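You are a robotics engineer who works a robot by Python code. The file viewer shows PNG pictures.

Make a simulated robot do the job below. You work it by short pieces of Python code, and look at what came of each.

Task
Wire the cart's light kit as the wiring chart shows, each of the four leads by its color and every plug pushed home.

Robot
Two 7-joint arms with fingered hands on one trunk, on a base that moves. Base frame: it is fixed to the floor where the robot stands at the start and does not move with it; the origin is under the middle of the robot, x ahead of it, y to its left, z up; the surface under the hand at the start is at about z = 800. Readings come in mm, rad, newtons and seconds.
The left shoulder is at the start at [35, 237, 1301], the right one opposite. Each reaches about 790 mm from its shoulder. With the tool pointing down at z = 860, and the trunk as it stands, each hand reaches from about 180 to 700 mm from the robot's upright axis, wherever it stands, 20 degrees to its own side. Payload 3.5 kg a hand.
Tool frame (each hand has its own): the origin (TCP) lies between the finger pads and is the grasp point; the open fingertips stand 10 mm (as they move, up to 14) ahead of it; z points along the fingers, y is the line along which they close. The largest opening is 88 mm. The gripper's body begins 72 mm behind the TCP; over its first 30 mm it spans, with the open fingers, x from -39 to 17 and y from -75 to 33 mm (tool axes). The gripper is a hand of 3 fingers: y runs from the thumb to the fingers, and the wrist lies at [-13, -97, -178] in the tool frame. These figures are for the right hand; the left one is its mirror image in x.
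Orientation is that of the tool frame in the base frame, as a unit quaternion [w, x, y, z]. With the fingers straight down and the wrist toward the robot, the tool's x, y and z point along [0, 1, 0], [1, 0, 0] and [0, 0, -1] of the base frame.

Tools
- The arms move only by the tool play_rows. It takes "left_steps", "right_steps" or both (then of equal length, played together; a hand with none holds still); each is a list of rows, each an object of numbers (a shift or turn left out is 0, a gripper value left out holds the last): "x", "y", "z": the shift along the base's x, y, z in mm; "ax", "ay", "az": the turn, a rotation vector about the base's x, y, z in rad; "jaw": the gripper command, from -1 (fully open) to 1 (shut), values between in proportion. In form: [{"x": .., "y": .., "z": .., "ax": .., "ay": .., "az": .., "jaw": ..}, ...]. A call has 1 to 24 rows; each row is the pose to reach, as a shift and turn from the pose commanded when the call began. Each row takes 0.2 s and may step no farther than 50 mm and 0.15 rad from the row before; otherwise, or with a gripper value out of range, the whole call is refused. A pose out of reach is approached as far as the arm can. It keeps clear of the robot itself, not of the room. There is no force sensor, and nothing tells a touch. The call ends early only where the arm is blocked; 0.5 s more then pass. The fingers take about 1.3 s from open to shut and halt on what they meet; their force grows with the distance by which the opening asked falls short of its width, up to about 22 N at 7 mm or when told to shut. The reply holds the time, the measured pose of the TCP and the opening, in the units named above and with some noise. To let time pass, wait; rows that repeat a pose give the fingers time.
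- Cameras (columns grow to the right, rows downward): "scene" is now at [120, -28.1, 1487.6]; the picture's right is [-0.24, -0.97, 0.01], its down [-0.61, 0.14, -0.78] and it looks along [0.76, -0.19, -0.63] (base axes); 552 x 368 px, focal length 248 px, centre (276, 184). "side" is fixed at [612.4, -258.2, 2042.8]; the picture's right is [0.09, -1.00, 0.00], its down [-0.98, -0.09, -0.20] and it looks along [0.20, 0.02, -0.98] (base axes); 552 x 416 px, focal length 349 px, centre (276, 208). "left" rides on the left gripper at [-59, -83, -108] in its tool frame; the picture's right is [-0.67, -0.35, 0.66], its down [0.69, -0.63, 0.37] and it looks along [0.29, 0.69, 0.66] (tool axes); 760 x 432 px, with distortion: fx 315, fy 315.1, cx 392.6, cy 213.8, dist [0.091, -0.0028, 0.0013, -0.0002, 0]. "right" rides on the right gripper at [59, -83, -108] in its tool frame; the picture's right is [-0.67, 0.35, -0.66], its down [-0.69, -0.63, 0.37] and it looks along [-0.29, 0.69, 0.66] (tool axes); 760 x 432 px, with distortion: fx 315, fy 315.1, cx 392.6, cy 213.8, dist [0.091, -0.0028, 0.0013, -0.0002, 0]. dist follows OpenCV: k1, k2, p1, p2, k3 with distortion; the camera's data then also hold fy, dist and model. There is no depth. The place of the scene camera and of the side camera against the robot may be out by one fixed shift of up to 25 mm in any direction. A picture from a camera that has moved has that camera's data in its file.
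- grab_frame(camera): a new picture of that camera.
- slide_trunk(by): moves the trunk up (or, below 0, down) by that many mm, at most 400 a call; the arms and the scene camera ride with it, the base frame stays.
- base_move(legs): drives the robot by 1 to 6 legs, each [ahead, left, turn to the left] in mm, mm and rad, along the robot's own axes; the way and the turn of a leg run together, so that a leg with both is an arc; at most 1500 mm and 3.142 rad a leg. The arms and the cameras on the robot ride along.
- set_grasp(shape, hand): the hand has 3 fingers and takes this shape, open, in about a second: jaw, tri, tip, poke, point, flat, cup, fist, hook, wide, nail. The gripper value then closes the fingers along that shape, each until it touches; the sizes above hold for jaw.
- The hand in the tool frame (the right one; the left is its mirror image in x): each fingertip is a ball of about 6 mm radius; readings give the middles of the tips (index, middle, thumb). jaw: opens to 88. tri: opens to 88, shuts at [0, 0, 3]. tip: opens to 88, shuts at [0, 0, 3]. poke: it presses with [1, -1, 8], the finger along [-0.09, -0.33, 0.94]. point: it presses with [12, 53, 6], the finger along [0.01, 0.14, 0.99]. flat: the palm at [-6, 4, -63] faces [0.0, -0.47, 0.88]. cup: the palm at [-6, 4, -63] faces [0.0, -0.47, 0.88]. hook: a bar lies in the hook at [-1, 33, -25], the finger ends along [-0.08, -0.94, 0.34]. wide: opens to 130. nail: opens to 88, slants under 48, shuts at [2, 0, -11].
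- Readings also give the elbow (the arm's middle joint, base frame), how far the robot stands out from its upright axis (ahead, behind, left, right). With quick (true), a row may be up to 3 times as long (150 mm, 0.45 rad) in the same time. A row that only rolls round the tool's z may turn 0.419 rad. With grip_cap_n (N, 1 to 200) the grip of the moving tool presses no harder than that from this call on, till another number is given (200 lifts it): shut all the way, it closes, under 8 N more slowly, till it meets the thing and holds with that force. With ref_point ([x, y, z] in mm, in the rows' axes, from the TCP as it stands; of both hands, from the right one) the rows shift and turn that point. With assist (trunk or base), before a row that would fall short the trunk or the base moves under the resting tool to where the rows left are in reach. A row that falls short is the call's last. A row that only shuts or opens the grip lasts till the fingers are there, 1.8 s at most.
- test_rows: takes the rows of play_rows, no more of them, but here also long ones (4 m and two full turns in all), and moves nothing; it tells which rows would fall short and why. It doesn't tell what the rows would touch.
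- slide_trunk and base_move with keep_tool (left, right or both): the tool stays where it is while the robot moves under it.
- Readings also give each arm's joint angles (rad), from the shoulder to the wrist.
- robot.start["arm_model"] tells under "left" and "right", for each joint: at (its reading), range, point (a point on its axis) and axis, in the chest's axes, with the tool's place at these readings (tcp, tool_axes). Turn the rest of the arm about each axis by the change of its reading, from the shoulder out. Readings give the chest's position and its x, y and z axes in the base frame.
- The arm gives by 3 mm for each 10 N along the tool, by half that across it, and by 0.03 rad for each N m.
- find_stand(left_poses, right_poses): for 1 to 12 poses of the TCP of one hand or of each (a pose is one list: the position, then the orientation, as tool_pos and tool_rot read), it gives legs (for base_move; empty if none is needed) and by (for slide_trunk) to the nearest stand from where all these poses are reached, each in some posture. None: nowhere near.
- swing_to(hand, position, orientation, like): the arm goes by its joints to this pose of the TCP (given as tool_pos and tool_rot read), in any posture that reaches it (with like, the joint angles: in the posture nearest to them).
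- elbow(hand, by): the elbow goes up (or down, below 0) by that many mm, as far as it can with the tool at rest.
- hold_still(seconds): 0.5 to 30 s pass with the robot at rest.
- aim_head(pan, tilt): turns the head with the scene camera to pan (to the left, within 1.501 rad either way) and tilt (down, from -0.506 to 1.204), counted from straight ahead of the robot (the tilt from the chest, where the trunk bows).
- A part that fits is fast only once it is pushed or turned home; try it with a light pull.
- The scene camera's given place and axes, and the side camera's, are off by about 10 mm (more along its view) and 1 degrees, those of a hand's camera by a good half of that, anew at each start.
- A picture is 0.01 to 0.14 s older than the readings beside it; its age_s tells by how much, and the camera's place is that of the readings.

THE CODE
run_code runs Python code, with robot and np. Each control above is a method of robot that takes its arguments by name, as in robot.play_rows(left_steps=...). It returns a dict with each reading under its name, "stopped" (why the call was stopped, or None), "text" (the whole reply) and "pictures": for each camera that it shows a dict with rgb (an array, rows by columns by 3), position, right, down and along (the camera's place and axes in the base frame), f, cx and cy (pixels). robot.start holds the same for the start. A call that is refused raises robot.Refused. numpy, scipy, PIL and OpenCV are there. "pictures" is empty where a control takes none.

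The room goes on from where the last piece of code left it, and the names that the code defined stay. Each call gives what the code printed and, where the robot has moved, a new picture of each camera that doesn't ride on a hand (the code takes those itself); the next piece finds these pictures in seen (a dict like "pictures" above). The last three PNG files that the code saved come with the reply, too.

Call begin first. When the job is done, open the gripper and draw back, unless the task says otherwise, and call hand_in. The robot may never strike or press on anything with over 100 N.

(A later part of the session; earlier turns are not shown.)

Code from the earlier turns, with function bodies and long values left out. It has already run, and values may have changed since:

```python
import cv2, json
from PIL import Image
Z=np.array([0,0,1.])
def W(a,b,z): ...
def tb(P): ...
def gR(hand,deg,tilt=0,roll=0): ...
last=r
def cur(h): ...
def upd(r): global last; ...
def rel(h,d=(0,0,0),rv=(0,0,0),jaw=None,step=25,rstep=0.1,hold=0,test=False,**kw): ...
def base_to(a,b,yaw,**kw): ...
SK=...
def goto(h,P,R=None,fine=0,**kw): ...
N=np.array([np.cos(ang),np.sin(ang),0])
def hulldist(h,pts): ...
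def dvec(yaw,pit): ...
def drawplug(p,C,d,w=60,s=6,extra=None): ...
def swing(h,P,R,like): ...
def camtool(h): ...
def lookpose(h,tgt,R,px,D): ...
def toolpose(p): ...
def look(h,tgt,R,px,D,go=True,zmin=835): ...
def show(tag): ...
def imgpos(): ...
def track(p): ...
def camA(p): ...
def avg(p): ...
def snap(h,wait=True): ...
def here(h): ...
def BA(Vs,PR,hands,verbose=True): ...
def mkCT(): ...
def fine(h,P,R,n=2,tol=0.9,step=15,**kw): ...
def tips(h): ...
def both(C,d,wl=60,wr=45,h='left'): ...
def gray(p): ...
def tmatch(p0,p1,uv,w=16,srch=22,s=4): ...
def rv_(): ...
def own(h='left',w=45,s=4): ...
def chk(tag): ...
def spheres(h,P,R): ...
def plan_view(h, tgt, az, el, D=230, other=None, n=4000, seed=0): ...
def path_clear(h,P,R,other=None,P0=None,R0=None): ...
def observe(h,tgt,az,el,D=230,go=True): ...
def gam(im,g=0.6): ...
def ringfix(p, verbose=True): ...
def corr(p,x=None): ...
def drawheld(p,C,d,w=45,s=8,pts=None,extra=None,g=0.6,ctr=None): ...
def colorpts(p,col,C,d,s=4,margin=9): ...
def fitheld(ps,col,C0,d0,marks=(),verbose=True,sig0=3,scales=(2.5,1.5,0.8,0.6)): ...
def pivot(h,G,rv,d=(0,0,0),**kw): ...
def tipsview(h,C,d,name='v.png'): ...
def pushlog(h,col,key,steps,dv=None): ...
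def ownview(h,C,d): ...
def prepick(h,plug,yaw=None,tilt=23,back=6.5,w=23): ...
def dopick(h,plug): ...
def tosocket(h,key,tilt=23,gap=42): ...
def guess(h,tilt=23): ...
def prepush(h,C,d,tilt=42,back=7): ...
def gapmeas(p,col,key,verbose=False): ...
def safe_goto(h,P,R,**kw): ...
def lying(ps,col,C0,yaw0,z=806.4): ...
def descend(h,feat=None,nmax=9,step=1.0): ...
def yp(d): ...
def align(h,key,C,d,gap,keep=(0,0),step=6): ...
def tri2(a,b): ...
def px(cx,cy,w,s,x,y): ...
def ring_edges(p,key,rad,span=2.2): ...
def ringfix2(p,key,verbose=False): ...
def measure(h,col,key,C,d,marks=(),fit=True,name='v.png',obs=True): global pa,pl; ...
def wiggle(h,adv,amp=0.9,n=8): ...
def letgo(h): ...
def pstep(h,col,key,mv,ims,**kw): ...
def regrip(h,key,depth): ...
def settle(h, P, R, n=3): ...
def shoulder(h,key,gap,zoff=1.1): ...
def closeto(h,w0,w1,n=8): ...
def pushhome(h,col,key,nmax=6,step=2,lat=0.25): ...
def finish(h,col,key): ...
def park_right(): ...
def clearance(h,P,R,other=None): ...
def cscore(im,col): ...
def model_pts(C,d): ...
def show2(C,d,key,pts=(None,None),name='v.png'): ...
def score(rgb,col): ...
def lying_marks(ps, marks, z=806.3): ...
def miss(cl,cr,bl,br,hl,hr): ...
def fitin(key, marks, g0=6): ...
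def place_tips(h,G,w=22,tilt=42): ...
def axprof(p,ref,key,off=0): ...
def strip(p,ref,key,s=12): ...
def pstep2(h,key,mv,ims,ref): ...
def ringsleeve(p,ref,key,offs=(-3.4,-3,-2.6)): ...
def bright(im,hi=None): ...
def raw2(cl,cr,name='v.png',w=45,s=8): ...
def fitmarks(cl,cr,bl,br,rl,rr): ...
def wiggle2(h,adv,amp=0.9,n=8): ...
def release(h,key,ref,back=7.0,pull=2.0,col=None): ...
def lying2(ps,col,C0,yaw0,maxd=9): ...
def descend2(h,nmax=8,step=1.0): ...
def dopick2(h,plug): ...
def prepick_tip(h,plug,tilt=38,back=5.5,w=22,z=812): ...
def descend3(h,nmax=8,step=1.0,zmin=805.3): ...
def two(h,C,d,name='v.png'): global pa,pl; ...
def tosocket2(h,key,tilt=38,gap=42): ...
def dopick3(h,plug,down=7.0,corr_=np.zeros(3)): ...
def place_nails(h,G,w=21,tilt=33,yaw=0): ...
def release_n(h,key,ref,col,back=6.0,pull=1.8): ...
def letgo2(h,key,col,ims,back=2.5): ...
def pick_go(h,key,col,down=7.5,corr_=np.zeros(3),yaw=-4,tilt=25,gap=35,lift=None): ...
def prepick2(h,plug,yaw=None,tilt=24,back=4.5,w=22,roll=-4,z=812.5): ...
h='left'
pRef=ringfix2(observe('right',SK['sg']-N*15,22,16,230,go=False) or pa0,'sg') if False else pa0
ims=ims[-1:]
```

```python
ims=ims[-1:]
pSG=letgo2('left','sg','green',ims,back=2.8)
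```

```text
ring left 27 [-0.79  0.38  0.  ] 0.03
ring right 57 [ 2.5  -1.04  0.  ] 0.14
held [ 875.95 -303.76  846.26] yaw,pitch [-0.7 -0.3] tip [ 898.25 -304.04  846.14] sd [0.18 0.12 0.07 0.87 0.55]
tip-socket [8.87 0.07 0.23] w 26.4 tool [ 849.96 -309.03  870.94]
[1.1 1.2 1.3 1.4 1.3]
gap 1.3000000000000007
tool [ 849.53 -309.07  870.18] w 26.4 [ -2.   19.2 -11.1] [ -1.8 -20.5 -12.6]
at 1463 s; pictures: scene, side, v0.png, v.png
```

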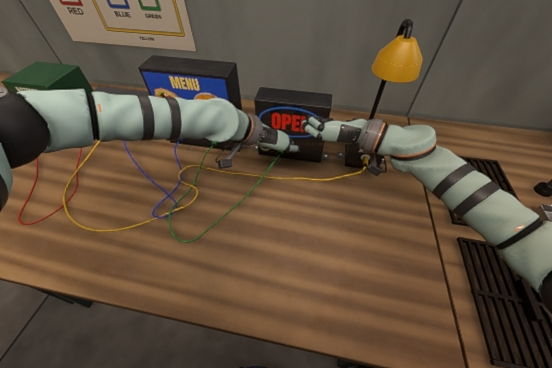

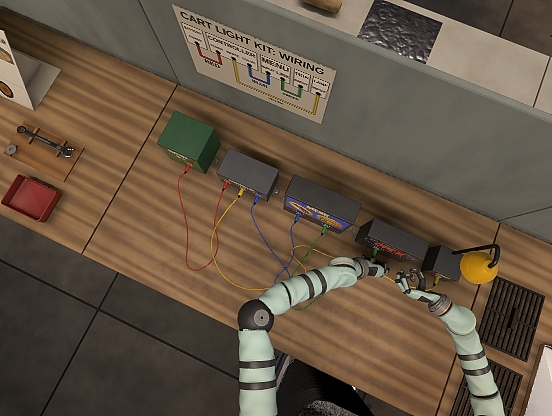

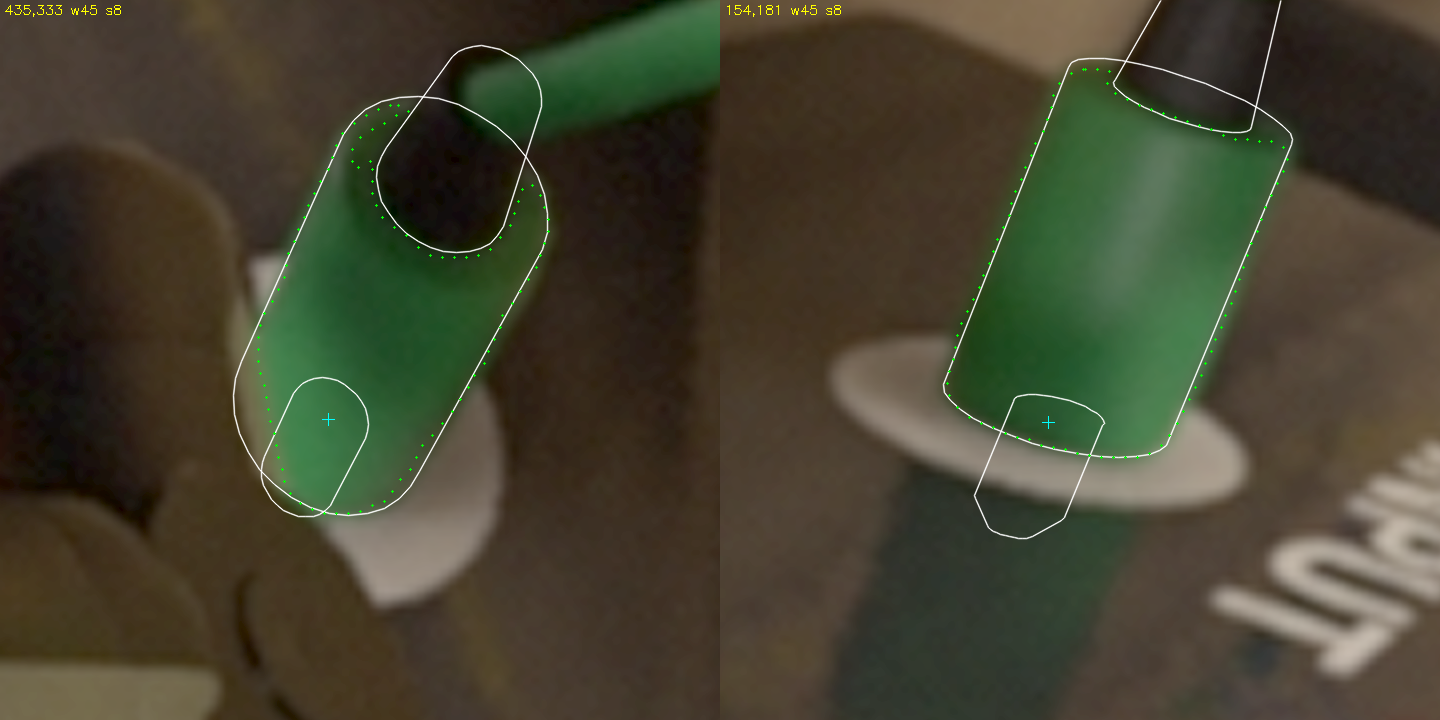

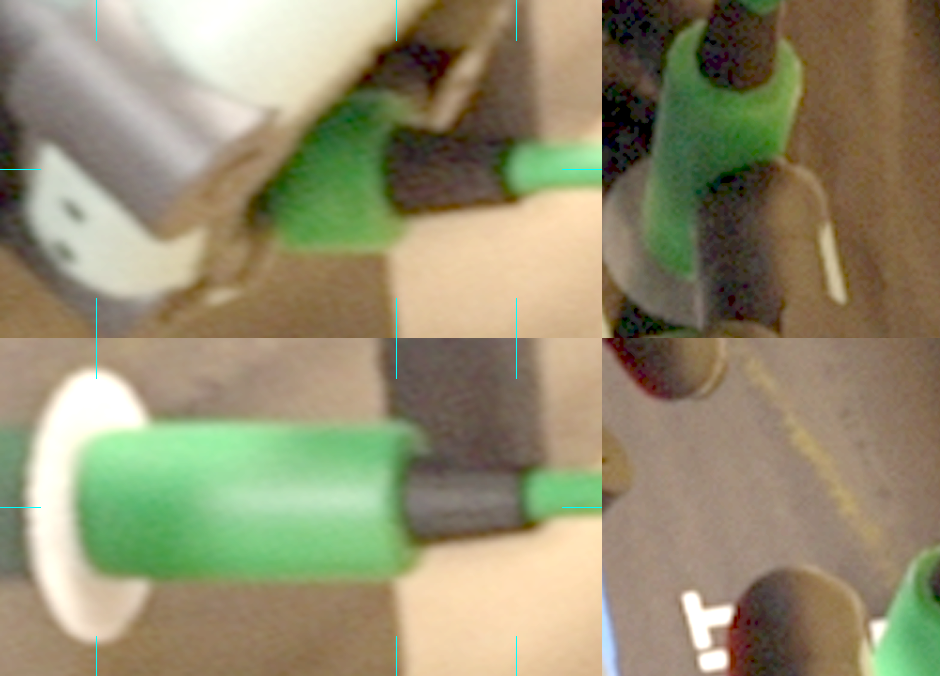

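```python
rel('left',-70*N+60*Z)
safe_goto('left',W(690,-200,980),gR('left',15,15))
VER={}
def edge(h,key,az,el,D=230):
    p=observe(h,SK[key]-N*12,az,el,D)
    if p is None: return None
    VER.setdefault(key,[]).append(p)
    return p
p=edge('right','sg',8,16)
if p is not None:
    q=ringfix2(p,'sg',True)
    print(ringsleeve(q,q,'sg'))
    Image.fromarray(bright(strip(q,q,'sg'))).save('v.png')
```

```text
no view 0 []
at 1466 s; pictures: scene, side
```

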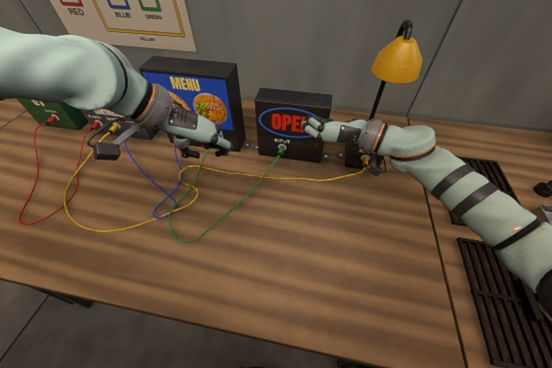

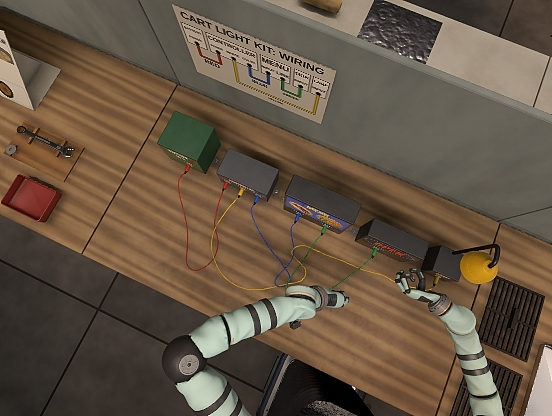

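```python
for hh in ('right','left'):
    o_='left' if hh=='right' else 'right';other=spheres(o_,*cur(o_))
    for key in ('sg',):
        for az in (5,9,13):
            print(hh,key,az,[(el,D,len(plan_view(hh,SK[key]-N*12,az,el,D,other,n=600))) for el in (12,25,40) for D in (130,180,230)])
```

```text
right sg 5 [(12, 130, 0), (12, 180, 0), (12, 230, 0), (25, 130, 0), (25, 180, 0), (25, 230, 0), (40, 130, 0), (40, 180, 27), (40, 230, 62)]
right sg 9 [(12, 130, 0), (12, 180, 0), (12, 230, 45), (25, 130, 0), (25, 180, 0), (25, 230, 59), (40, 130, 0), (40, 180, 36), (40, 230, 76)]
right sg 13 [(12, 130, 0), (12, 180, 28), (12, 230, 59), (25, 130, 0), (25, 180, 39), (25, 230, 69), (40, 130, 0), (40, 180, 42), (40, 230, 84)]
left sg 5 [(12, 130, 0), (12, 180, 0), (12, 230, 0), (25, 130, 0), (25, 180, 0), (25, 230, 0), (40, 130, 0), (40, 180, 0), (40, 230, 0)]
left sg 9 [(12, 130, 0), (12, 180, 0), (12, 230, 1), (25, 130, 0), (25, 180, 0), (25, 230, 0), (40, 130, 0), (40, 180, 0), (40, 230, 0)]
left sg 13 [(12, 130, 0), (12, 180, 17), (12, 230, 55), (25, 130, 0), (25, 180, 5), (25, 230, 89), (40, 130, 0), (40, 180, 0), (40, 230, 54)]
at 1466 s; pictures: none, as the robot has not moved
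```

```python
_cl0=clearance
PO=np.array([SK[k]-N*x-Z*z for k in SK for x,z in ((15,0),(35,0),(60,15))])
def clearance(h,P,R,other=None):
    S,r=spheres(h,P,R)
    return min(_cl0(h,P,R,other),(np.linalg.norm(S[:,None]-PO[None],axis=2)-r[:,None]-14).min())
def chkplug(h,key,az=5,el=40,D=215):
    p=edge(h,key,az,el,D)
    if p is None: return None
    q=ringfix2(p,key,True)
    rs=ringsleeve(q,q,key);print(key,'ringsleeve',rs,'cam',tb(corr(q)['position']-SK[key]))
    im=bright(strip(q,q,key)).copy();cv2.putText(im,key,(10,25),0,0.8,(0,255,255),2)
    return im
SIM={}
SIM['sg']=chkplug('right','sg')
Image.fromarray(SIM['sg']).save('v.png')
```

```text
view [ 831.92 -316.72  965.12] px [304.  82.] clear 29 18 reach 535
ring right 66 [1.93 0.93 0.  ] 0.36
sg ringsleeve (np.float64(-0.04), np.float64(36.36), np.float64(36.4)) cam [ -29.59 -163.74  138.84]
at 1470 s; pictures: scene, side, v.png
```

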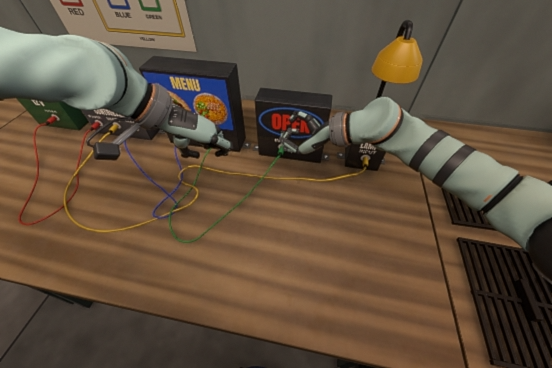

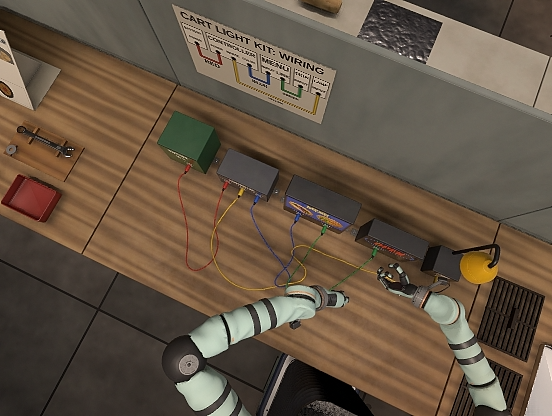

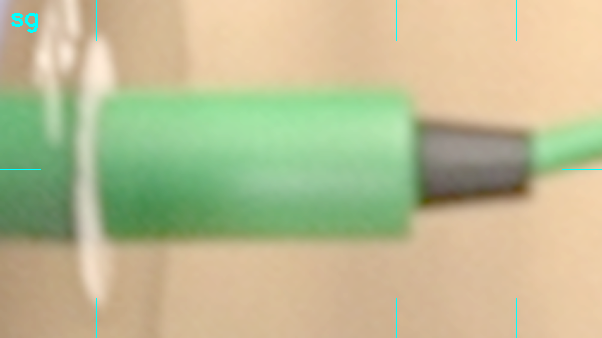

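```python
rel('right',-60*N+30*Z)
park_right()
safe_goto('left',W(600,-130,1000),gR('left',15,15))
base_to(218,-240,0)
safe_goto('left',W(600,110,1000),gR('left',20,15))
SIM['li']=chkplug('right','li')
Image.fromarray(np.vstack([v for v in SIM.values() if v is not None])).save('v.png')
```

```text
no view 0 []
at 1484 s; pictures: scene, side, v.png
```

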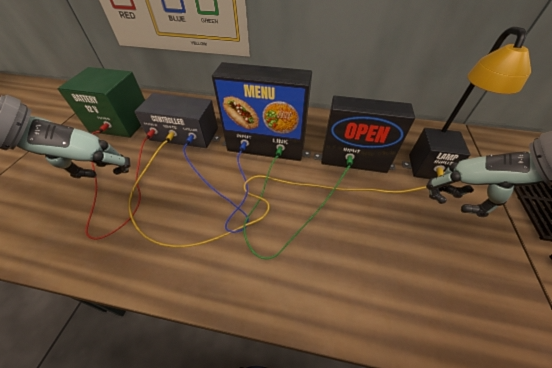

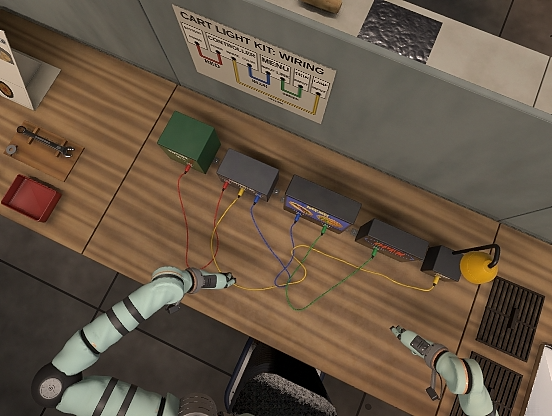

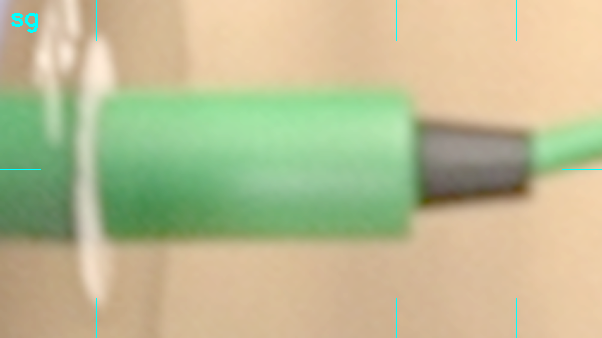

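```python
def chkauto(h,key):
    o_='left' if h=='right' else 'right';other=spheres(o_,*cur(o_))
    for az in (5,7,9,11,14,18):
        for el,D in ((40,215),(40,240),(28,235),(18,235),(50,240)):
            if len(plan_view(h,SK[key]-N*12,az,el,D,other,n=500))>=8:
                im=chkplug(h,key,az,el,D)
                if im is not None:
                    print('used',az,el,D);return im
SIM['li']=chkauto('right','li')
Image.fromarray(np.vstack([v for v in SIM.values() if v is not None])).save('v.png')
```

```text
view [ 854.06 -120.05 1001.56] px [243.  80.] clear 18 18 reach 555
ring right 52 [2.6  0.44 0.  ] 0.25
li ringsleeve (np.float64(0.04), np.float64(35.25), np.float64(35.21)) cam [ -27.3  -151.1   185.05]
used 5 50 240
at 1489 s; pictures: scene, side, v.png
```

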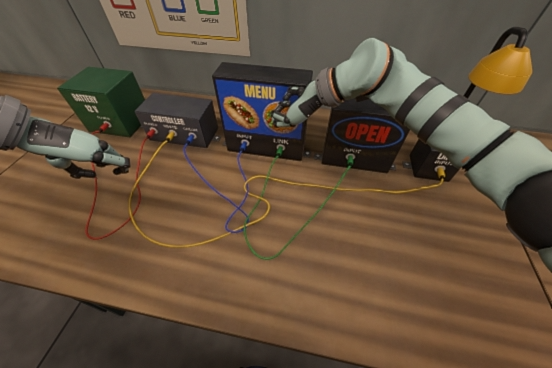

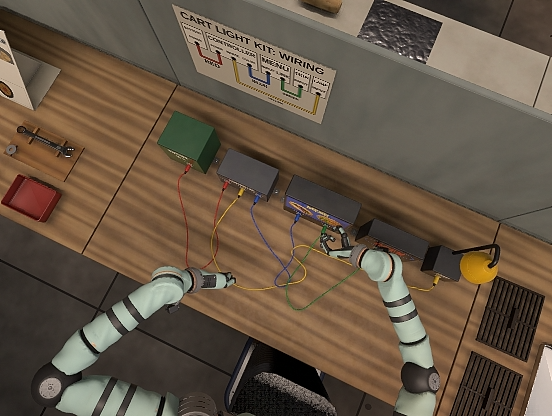

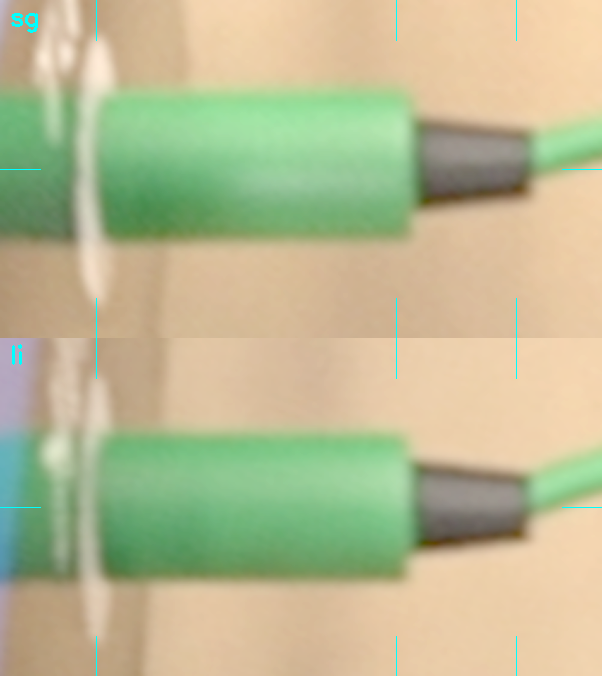

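```python
rel('right',-70*N+10*Z)
park_right()
base_to(218,-120,0)
SIM['in']=chkauto('right','in')
Image.fromarray(np.vstack([v for v in SIM.values() if v is not None])).save('v.png')
```

```text
view [860.06 -45.88 992.76] px [264.  91.] clear 15 15 reach 529
ring right 72 [ 2.04 -0.32  0.  ] 0.19
in ringsleeve (np.float64(-0.07), np.float64(35.49), np.float64(35.56)) cam [ -40.64 -181.13  152.99]
used 9 40 240
at 1504 s; pictures: scene, side, v.png
```

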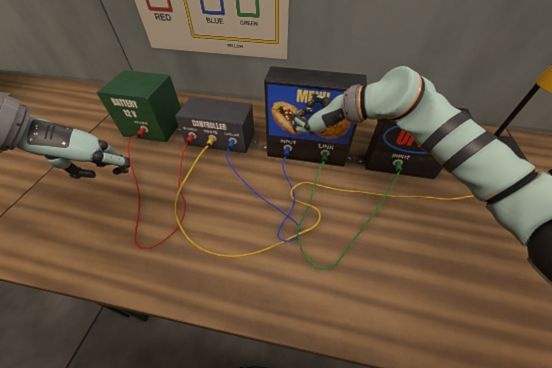

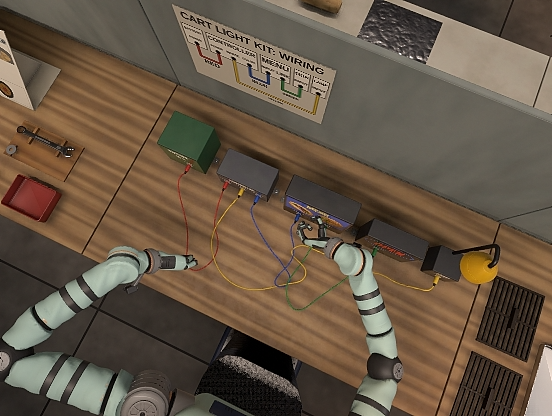

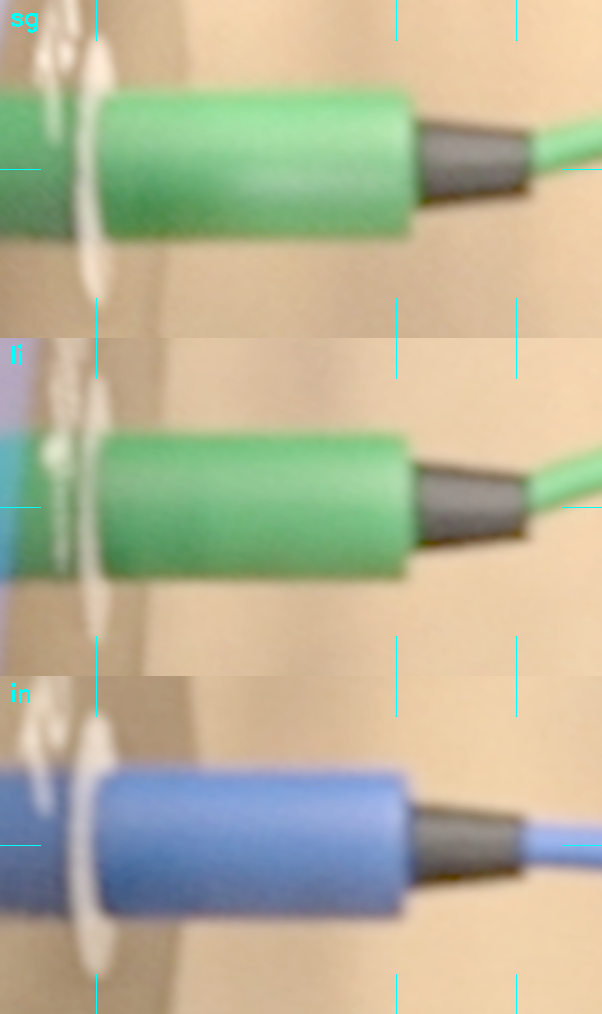

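```python
rel('right',-70*N+10*Z)
park_right()
base_to(218,60,0)
for k in ('co','wh'):
    SIM[k]=chkauto('right',k)
    rel('right',-40*N+15*Z)
Image.fromarray(np.vstack([SIM[k] for k in ('co','wh') if SIM[k] is not None])).save('v.png')
```

```text
view [870.35  64.45 950.06] px [301. 132.] clear 13 13 reach 524
ring right 72 [2.32 0.05 0.  ] 0.18
co ringsleeve (np.float64(-0.11), np.float64(36.12), np.float64(36.23)) cam [ -48.31 -220.66   73.92]
used 9 18 235
view [870.49 124.39 950.01] px [301. 132.] clear 14 14 reach 535
ring right 63 [1.44 0.15 0.  ] 0.16
wh ringsleeve (np.float64(-0.09), np.float64(36.04), np.float64(36.13)) cam [ -48.97 -221.55   72.42]
used 9 18 235
at 1523 s; pictures: scene, side, v.png
```

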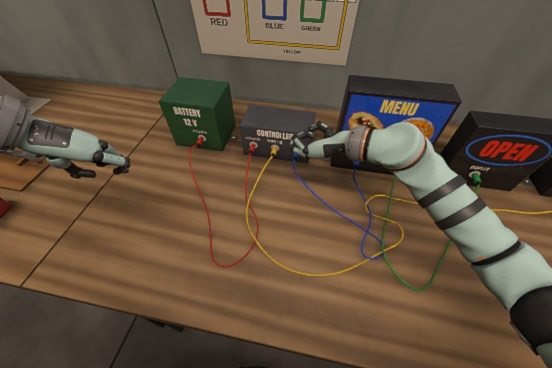

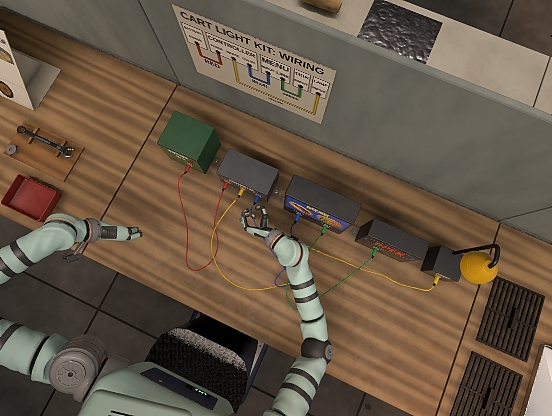

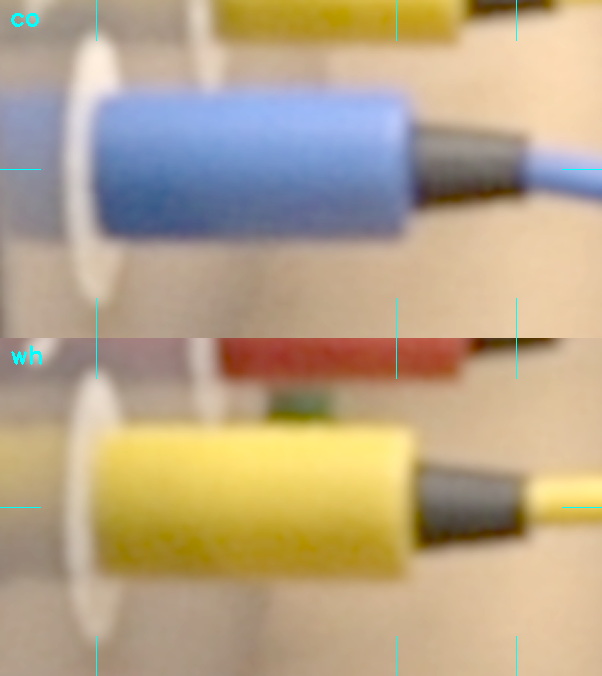

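```python
SIM['pw']=chkauto('right','pw')
rel('right',-70*N+15*Z)
park_right()
print(tb(cur('left')[0]))
safe_goto('left',W(560,300,1020),gR('left',20,15))
base_to(218,260,0)
SIM['bat']=chkauto('right','bat')
Image.fromarray(np.vstack([SIM[k] for k in ('pw','bat') if SIM[k] is not None])).save('v.png')
```

```text
view [852.51 244.72 960.26] px [341.  95.] clear 19 9 reach 559
ring right 66 [ 1.36 -0.48  0.  ] 0.25
pw ringsleeve (np.float64(-0.03), np.float64(36.07), np.float64(36.1)) cam [ -27.17 -164.87  140.29]
used 5 40 215
[ 607.18  410.87 1001.1 ]
view [854.62 396.85 982.22] px [243.  80.] clear 28 28 reach 560
ring right 62 [ 1.93 -0.06  0.  ] 0.28
bat ringsleeve (np.float64(-0.04), np.float64(36.3), np.float64(36.34)) cam [ -28.9  -164.24  141.08]
used 5 40 215
at 1546 s; pictures: scene, side, v.png
```

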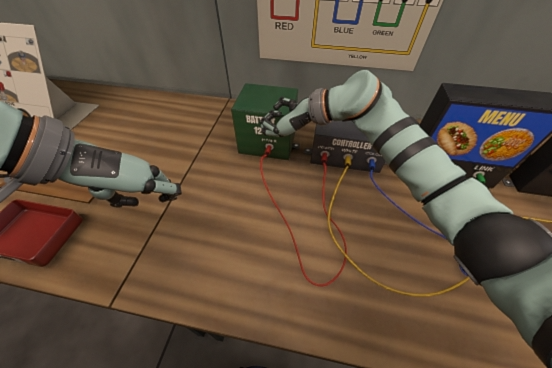

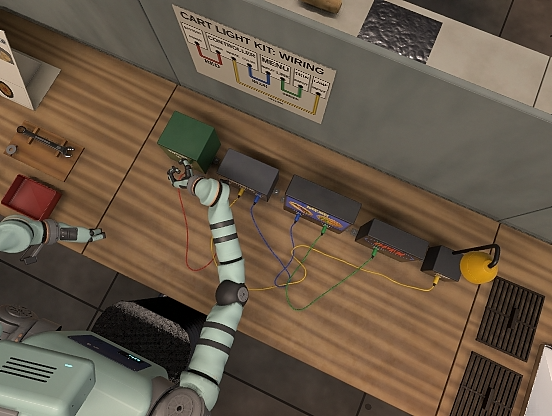

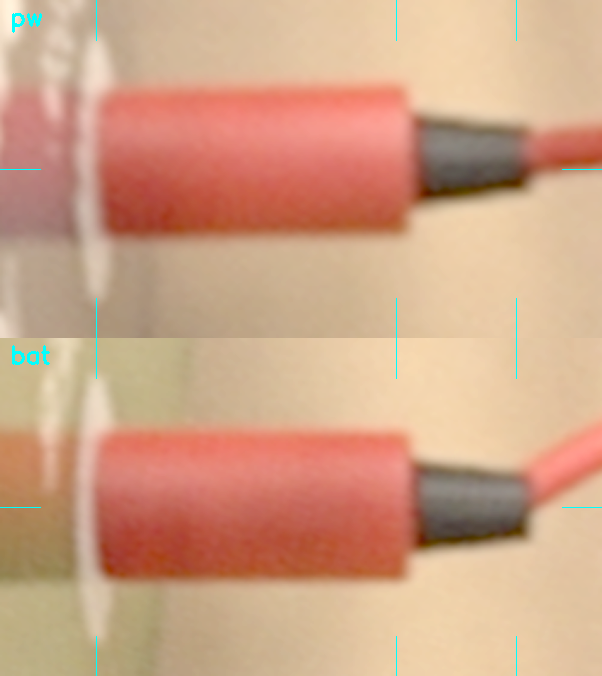

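```python
rel('right',-80*N+15*Z)
park_right()
base_to(218,60,0)
r=robot.aim_head(pan=0.0,tilt=0.25)
pic=robot.grab_frame(camera='scene')
pc=pic['pictures']['scene']
im=np.asarray(pc['rgb']);Image.fromarray(cv2.resize(im,None,fx=2.5,fy=2.5,interpolation=cv2.INTER_CUBIC)).save('v.png')
```

```text
at 1557 s; pictures: scene, side, v.png
```

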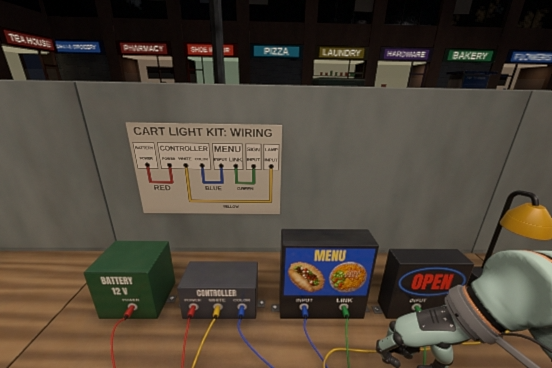

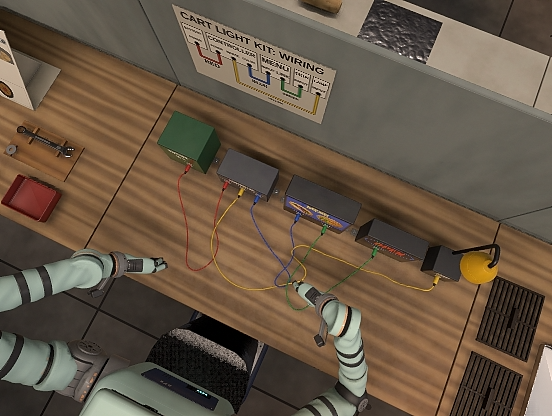

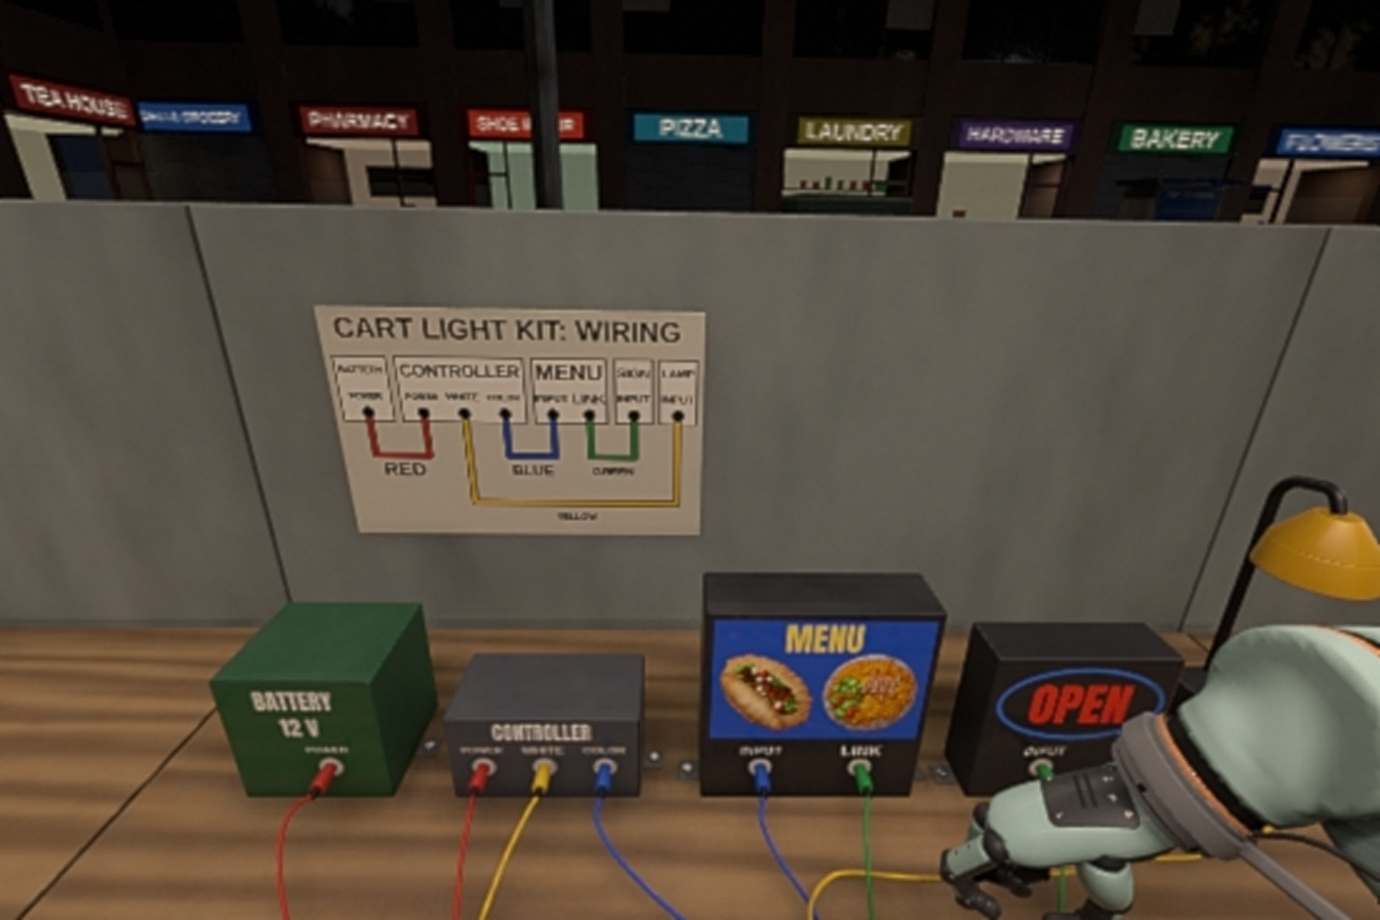

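```python
robot.aim_head(pan=0.0,tilt=0.68)
safe_goto('right',W(580,-170,1020),gR('right',-20,15))
base_to(214,-400,0)
print(tb(cur('left')[0]),tb(cur('right')[0]))
SIM['la']=chkauto('left','la')
if SIM['la'] is not None: Image.fromarray(SIM['la']).save('v.png')
```

```text
[ 551.63 -162.51 1020.1 ] [ 572.15 -630.41 1020.  ]
no view 541 [27, 26, 22, 23, 27, 21, 20, 22]
no view 639 [26, 29, 26, 26, 26, 24, 26, 28]
no view 191 [13, 15, 14, 12, 11, 14, 12, 13]
no view 731 [30, 31, 29, 30, 27, 31, 29, 30]
no view 624 [19, 20, 18, 17, 19, 18, 19, 18]
no view 153 [14, 16, 15, 15, 15, 17, 13, 16]
no view 258 [20, 19, 18, 14, 20, 18, 19, 15]
no view 814 [30, 30, 29, 32, 32, 29, 25, 33]
no view 459 [21, 16, 21, 14, 22, 20, 19, 20]
no view 996 [26, 26, 28, 23, 20, 28, 25, 20]
no view 727 [26, 26, 24, 20, 25, 16, 17, 19]
no view 565 [30, 26, 24, 29, 26, 24, 24, 29]
no view 934 [29, 29, 31, 32, 32, 28, 27, 29]
no view 942 [31, 30, 26, 30, 16, 32, 30, 22]
no view 1127 [29, 33, 28, 32, 32, 24, 29, 31]
no view 823 [31, 28, 26, 35, 28, 29, 25, 31]
no view 651 [30, 32, 27, 35, 34, 27, 23, 30]
no view 1029 [31, 27, 29, 30, 32, 28, 30, 33]
at 1562 s; pictures: scene, side
```

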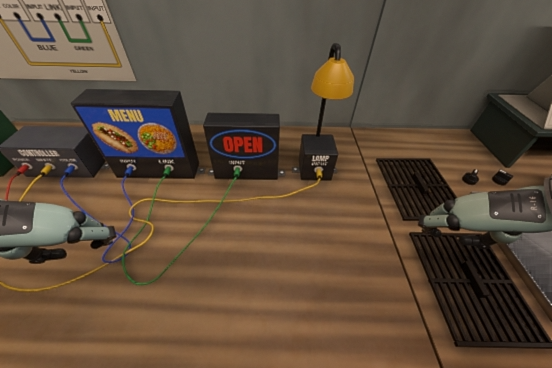

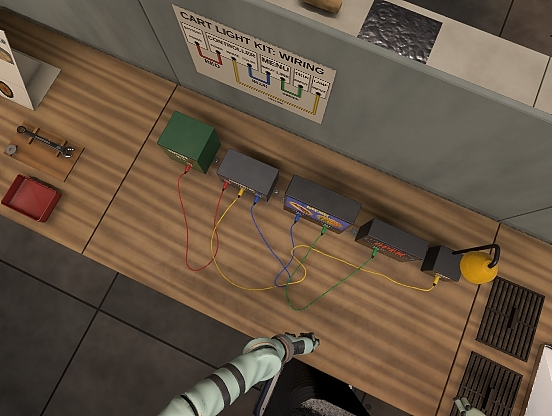

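```python
out=plan_view('left',SK['la']-N*12,7,40,215,spheres('right',*cur('right')))
print(len(out))
if out:
    print(tb(out[0][1]));print(goto('left',out[0][1],out[0][2],test=True)[:700])
print(last['left_joints'] if 'left_joints' in last else [k for k in last])
```

```text
0
['stopped', 'text', 'time', 'left_tool_pos', 'left_tool_rot', 'left_grip_width', 'left_shape', 'left_fingertips', 'left_joint angles', 'left_elbow', 'right_tool_pos', 'right_tool_rot', 'right_grip_width', 'right_shape', 'right_fingertips', 'right_joint angles', 'right_elbow', 'trunk travel left (down, up)', 'robot x, y, heading', 'stands out', 'chest position', 'chest axes', 'head pan, tilt', 'pictures']
at 1562 s; pictures: none, as the robot has not moved
```

```python
oth=spheres('right',*cur('right'))
for az,el,D in ((5,40,240),(5,50,240),(7,40,240),(7,50,240),(9,40,240),(9,28,235),(9,18,235),(11,18,235)):
    out=plan_view('left',SK['la']-N*12,az,el,D,oth,n=1500)
    if out: print(az,el,D,len(out),tb(out[0][1]),round(out[0][5]),goto('left',out[0][1],out[0][2],test=True)[:420])
```

```text
5 50 240 206 [ 893.29 -490.12  970.84] 560 left hand would fall short: row 9, 10, 11, 12, 13, 14, 15, 16, 17, 18, 19, 20, 21 (row 9: joint 1, 2 at its end (1 is at the shoulder); short by 12.0 mm and 0.052 rad; another posture of the arm reaches the last pose; with assist the robot looks for a place from which the rows are in reach)
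left fingertips at the last pose, as now bent (base frame): [[666.0, -749.0, 957.0], [655.0, -730.0, 988.0], [687.0, -743.0, 989
7 40 240 4 [ 821.16 -404.99  883.67] 530 left hand would fall short: row 11, 12, 13, 14, 15, 16, 17, 18, 19, 20, 21, 22, 23, 24 (row 11: joint 1, 2 at its end (1 is at the shoulder); short by 12.0 mm and 0.087 rad; another posture of the arm reaches the last pose; with assist the robot looks for a place from which the rows are in reach)
left fingertips at the last pose, as now bent (base frame): [[654.0, -638.0, 870.0], [646.0, -614.0, 898.0], [640.0, -647.
7 50 240 240 [ 881.54 -492.68  972.3 ] 545 left hand would fall short: row 10, 11, 12, 13, 14, 15, 16, 17, 18, 19, 20, 21, 22 (row 10: joint 1, 2 at its end (1 is at the shoulder); short by 21.0 mm and 0.087 rad; another posture of the arm reaches the last pose; with assist the robot looks for a place from which the rows are in reach)
left fingertips at the last pose, as now bent (base frame): [[657.0, -747.0, 956.0], [645.0, -726.0, 985.0], [675.0, -741.0, 9
9 40 240 67 [ 910.25 -463.23  983.75] 545 left hand would fall short: row 4, 9, 10, 11, 12, 13, 14, 15, 16, 17, 18, 19 (row 4: joint 2 at its end (1 is at the shoulder); short by 8.0 mm and 0.035 rad; another posture of the arm reaches the last pose; with assist the robot looks for a place from which the rows are in reach)
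left fingertips at the last pose, as now bent (base frame): [[687.0, -739.0, 974.0], [677.0, -714.0, 1000.0], [711.0, -717.0, 995.0]]
9 18 235 5 [ 877.82 -429.16  955.47] 524 left hand would fall short: row 10, 11, 12, 13, 14, 15, 16, 17, 18, 19, 20 (row 10: joint 1, 2 at its end (1 is at the shoulder); short by 9.0 mm and 0.035 rad; another posture of the arm reaches the last pose; with assist the robot looks for a place from which the rows are in reach)
left fingertips at the last pose, as now bent (base frame): [[671.0, -697.0, 941.0], [660.0, -663.0, 952.0], [693.0, -671.0, 960.0]]
11 18 235 95 [ 868.69 -430.61  956.41] 520 left hand would fall short: row 10, 11, 12, 13, 14, 15, 16, 17, 18, 19 (row 10: joint 1, 2 at its end (1 is at the shoulder); short by 15.0 mm and 0.07 rad; another posture of the arm reaches the last pose; with assist the robot looks for a place from which the rows are in reach)
left fingertips at the last pose, as now bent (base frame): [[660.0, -695.0, 944.0], [652.0, -660.0, 957.0], [685.0, -670.0, 960.0]]
at 1562 s; pictures: scene, side
```

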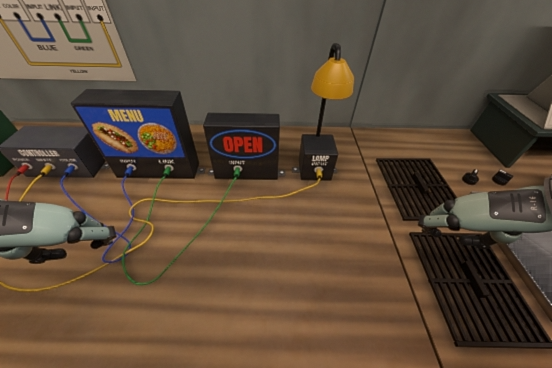

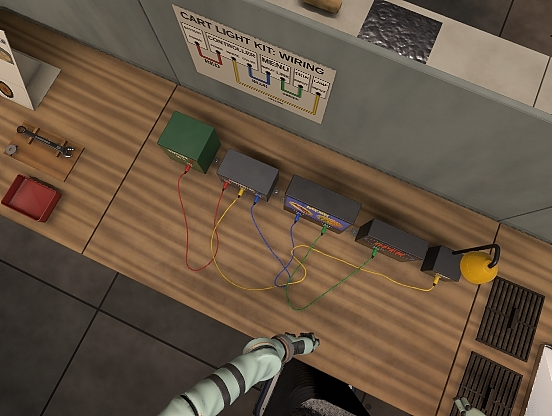

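```python
upd(robot.hold_still(seconds=0.5))
print(tb(np.array(last['left_elbow'])),np.round(last['left_joint angles'],2))
safe_goto('left',W(700,-280,1000),gR('left',3,25))
print(tb(np.array(last['left_elbow'])),np.round(last['left_joint angles'],2))
upd(robot.elbow(hand='left',by=-80))
print(tb(np.array(last['left_elbow'])),np.round(last['left_joint angles'],2))
for az,el,D in ((9,18,235),(11,18,235),(13,25,230),(7,50,240)):
    out=plan_view('left',SK['la']-N*12,az,el,D,oth,n=1500)
    if out: print(az,el,D,len(out),tb(out[0][1]),round(out[0][5]),goto('left',out[0][1],out[0][2],test=True)[:250])
```

```text
[ 289.83   41.48 1371.3 ] [ 0.22  2.44 -0.2   2.51  2.86 -0.27 -1.18]
[ 457.84   22.94 1274.3 ] [-1.13  2.56  1.22  1.93  2.01 -0.45 -0.57]
[ 457.84   22.94 1274.3 ] [-1.13  2.56  1.22  1.93  2.02 -0.45 -0.57]
9 18 235 5 [ 877.82 -429.16  955.47] 525 left hand would fall short: row 1, 2, 3, 4, 5, 6, 7, 8, 9, 10, 11, 12, 13, 14, 15, 16, 17 (row 1: joint 1, 2 at its end (1 is at the shoulder); short by 9.0 mm and 0.052 rad; another posture of the arm reaches the last pose; with assist the robot loo
11 18 235 93 [ 868.69 -430.61  956.41] 522 left hand would fall short: row 1, 2, 3, 4, 5, 6, 7, 8, 9, 10, 11, 12, 13, 14, 15, 16 (row 1: joint 1, 2 at its end (1 is at the shoulder); short by 9.0 mm and 0.052 rad; another posture of the arm reaches the last pose; with assist the robot looks f
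13 25 230 229 [ 864.73 -450.57  965.63] 523 left hand would fall short: row 1, 2, 3, 4, 5, 6, 7, 8, 9, 10, 11, 12, 13, 14, 15 (row 1: joint 1, 2 at its end (1 is at the shoulder); short by 12.0 mm and 0.07 rad; another posture of the arm reaches the last pose; with assist the robot looks for a
7 50 240 230 [ 883.29 -495.37  979.37] 558 left hand would fall short: row 1, 2, 3, 4, 5, 6, 7, 8, 9, 10, 11, 12, 13, 14, 15, 16, 17 (row 1: joint 1, 2 at its end (1 is at the shoulder); short by 15.0 mm and 0.07 rad; another posture of the arm reaches the last pose; with assist the robot loo
at 1566 s; pictures: scene, side
```

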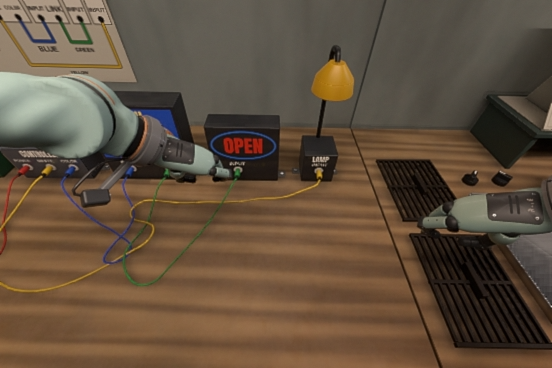

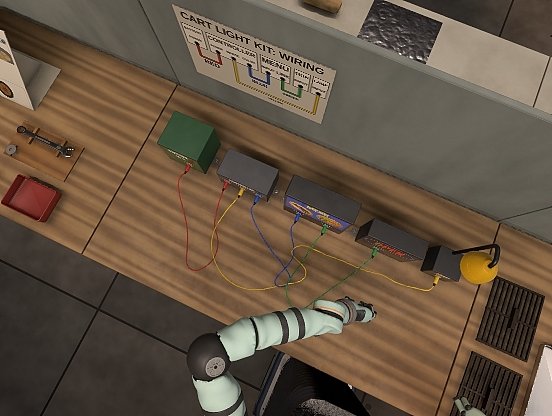

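```python
safe_goto('left',W(560,-140,1020),gR('left',20,15))
print(tb(np.array(last['left_elbow'])),np.round(last['left_joint angles'],2))
upd(robot.elbow(hand='left',by=-150))
print(tb(np.array(last['left_elbow'])),np.round(last['left_joint angles'],2))
print(tb(np.array(last['right_elbow'])),np.round(last['right_joint angles'],2))
print(last['stands out'])
```

```text
[ 279.74  128.31 1235.3 ] [-0.77  1.83  0.97  2.4   2.1  -0.85 -0.3 ]
[ 315.44  135.27 1089.7 ] [ 0.2   1.37  0.29  2.45  2.12 -1.5   0.05]
[ 396.7  -862.32  982.4 ] [ 0.49  0.89  0.21  2.48 -2.45  2.16  2.11]
[385.0, 255.0, 607.0, 543.0]
at 1571 s; pictures: scene, side
```

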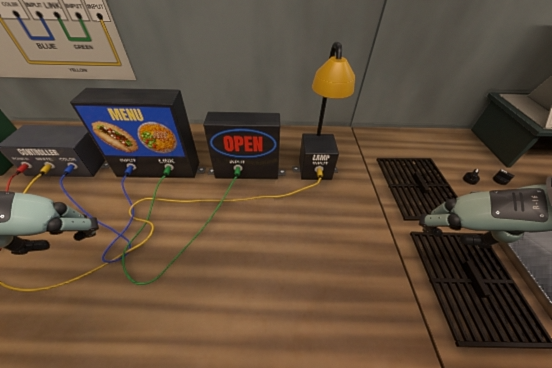

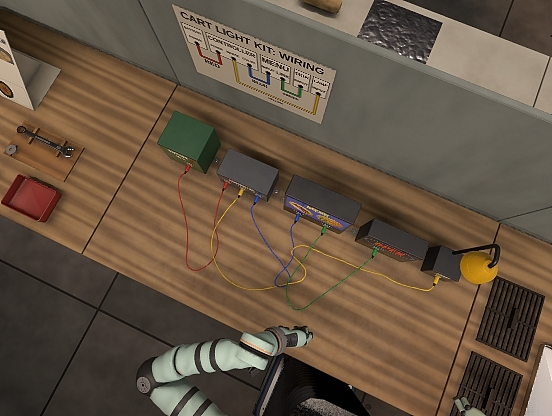

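```python
oth=spheres('left',*cur('left'))
for az,el,D in ((5,40,215),(7,28,235),(9,18,235),(11,18,235),(13,25,230)):
    out=plan_view('right',SK['la']-N*12,az,el,D,oth,n=1500)
    if out: print(az,el,D,len(out),tb(out[0][1]),round(out[0][4]),round(out[0][5]),path_clear('right',out[0][1],out[0][2],oth),goto('right',out[0][1],out[0][2],test=True)[:120])
```

```text
5 40 215 232 [ 883.28 -534.54  959.23] 31 527 31.184496039320926 every row is in reach
right fingertips at the last pose, as now bent (base frame): [[642.0, -789.0, 950.0], [620.0, -806
7 28 235 204 [ 909.93 -584.17  960.77] 31 548 31.095514445517686 every row is in reach
right fingertips at the last pose, as now bent (base frame): [[653.0, -838.0, 957.0], [630.0, -857
9 18 235 148 [ 907.49 -605.18  947.74] 29 553 29.051557627072597 every row is in reach
right fingertips at the last pose, as now bent (base frame): [[644.0, -856.0, 946.0], [620.0, -877
11 18 235 182 [ 905.08 -606.31  947.47] 30 545 29.534988276313847 every row is in reach
right fingertips at the last pose, as now bent (base frame): [[642.0, -856.0, 946.0], [617.0, -876
13 25 230 249 [ 904.64 -589.29  954.72] 28 529 27.612166767393354 every row is in reach
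right fingertips at the last pose, as now bent (base frame): [[648.0, -840.0, 952.0], [623.0, -857
at 1571 s; pictures: scene, side
```

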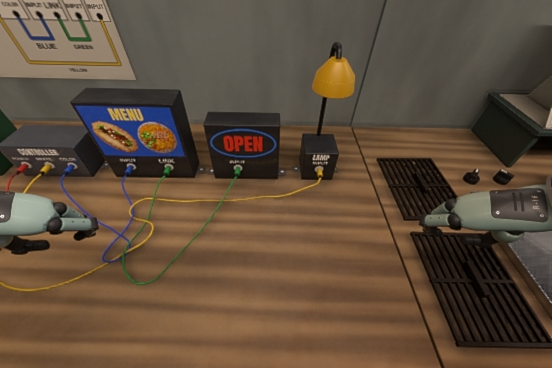

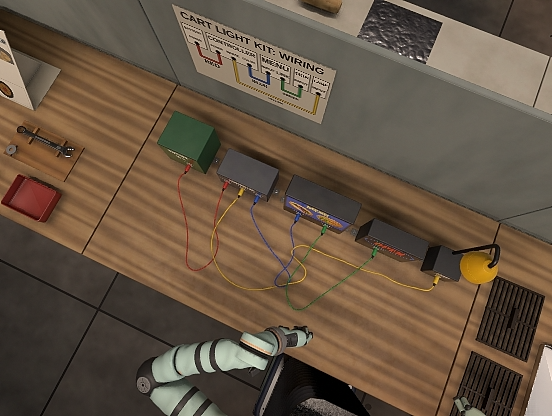

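```python
SIM['la']=chkplug('right','la',9,18,235)
Image.fromarray(np.vstack([SIM['wh'],SIM['la']])).save('v.png')
```

```text
view [ 915.23 -609.14  948.34] px [360.  74.] clear 27 27 reach 545
ring right 66 [ 0.71 -0.55  0.  ] 0.21
la ringsleeve (np.float64(-0.06), np.float64(36.78), np.float64(36.85)) cam [ -48.04 -218.64   73.64]
at 1575 s; pictures: scene, side, v.png
```

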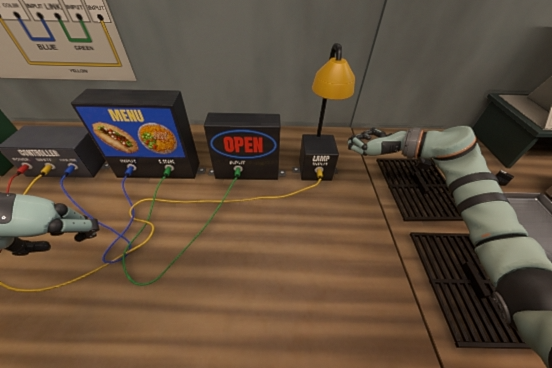

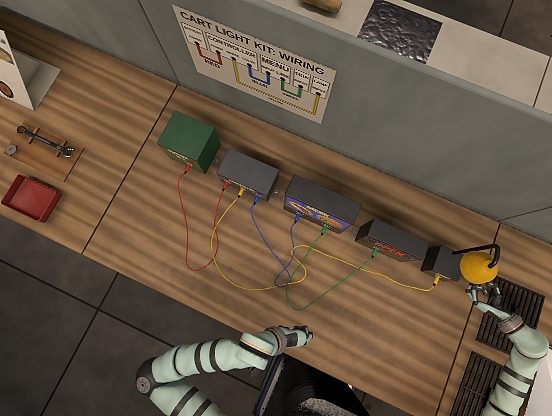

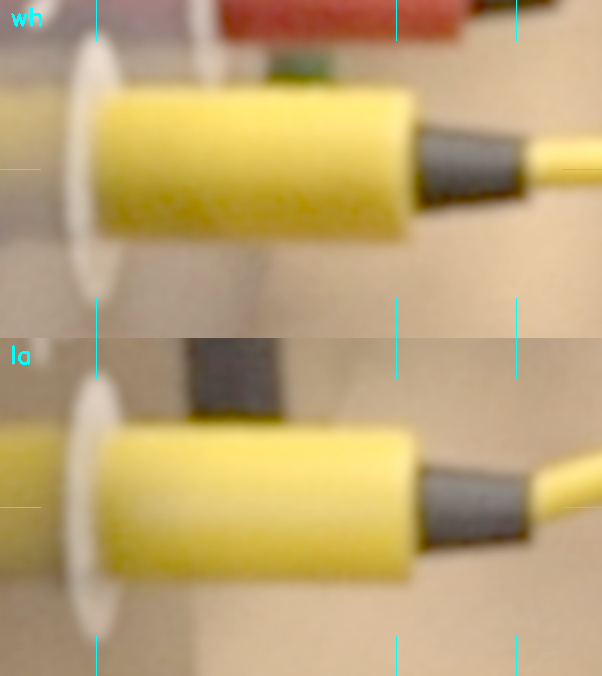

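```python
COL=dict(bat='red',pw='red',wh='yellow',la='yellow',co='blue',li='green',sg='green');COL['in']='blue'
for k in SK:
    q=ringfix2(VER[k][-1],k)
    print(k,round(gapmeas(q,COL[k],k,True),2))
P,R=cur('right')
rel('right',-140*N+30*Z)
park_right()
rows_=[np.hstack([SIM[a],SIM[b]]) for a,b in (('bat','pw'),('wh','la'),('co','in'),('li','sg'))]
Image.fromarray(np.vstack(rows_)).save('v.png')
```

```text
[0.8 0.8 0.8 0.8 0.8]
bat 0.8
[1.2 1.2 1.2 1.3 1.2]
pw 1.2
[1.4 1.4 1.4 1.3 1.5]
wh 1.4
[1.4 1.4 1.6 1.5 1.5]
co 1.5
[1.3 1.8 1.8 1.7 1.7]
in 1.7
[1.4 2.1 2.  1.9]
li 1.95
[1.6 1.6]
sg 1.6
[1.8 1.7]
la 1.75
at 1582 s; pictures: scene, side, v.png
```

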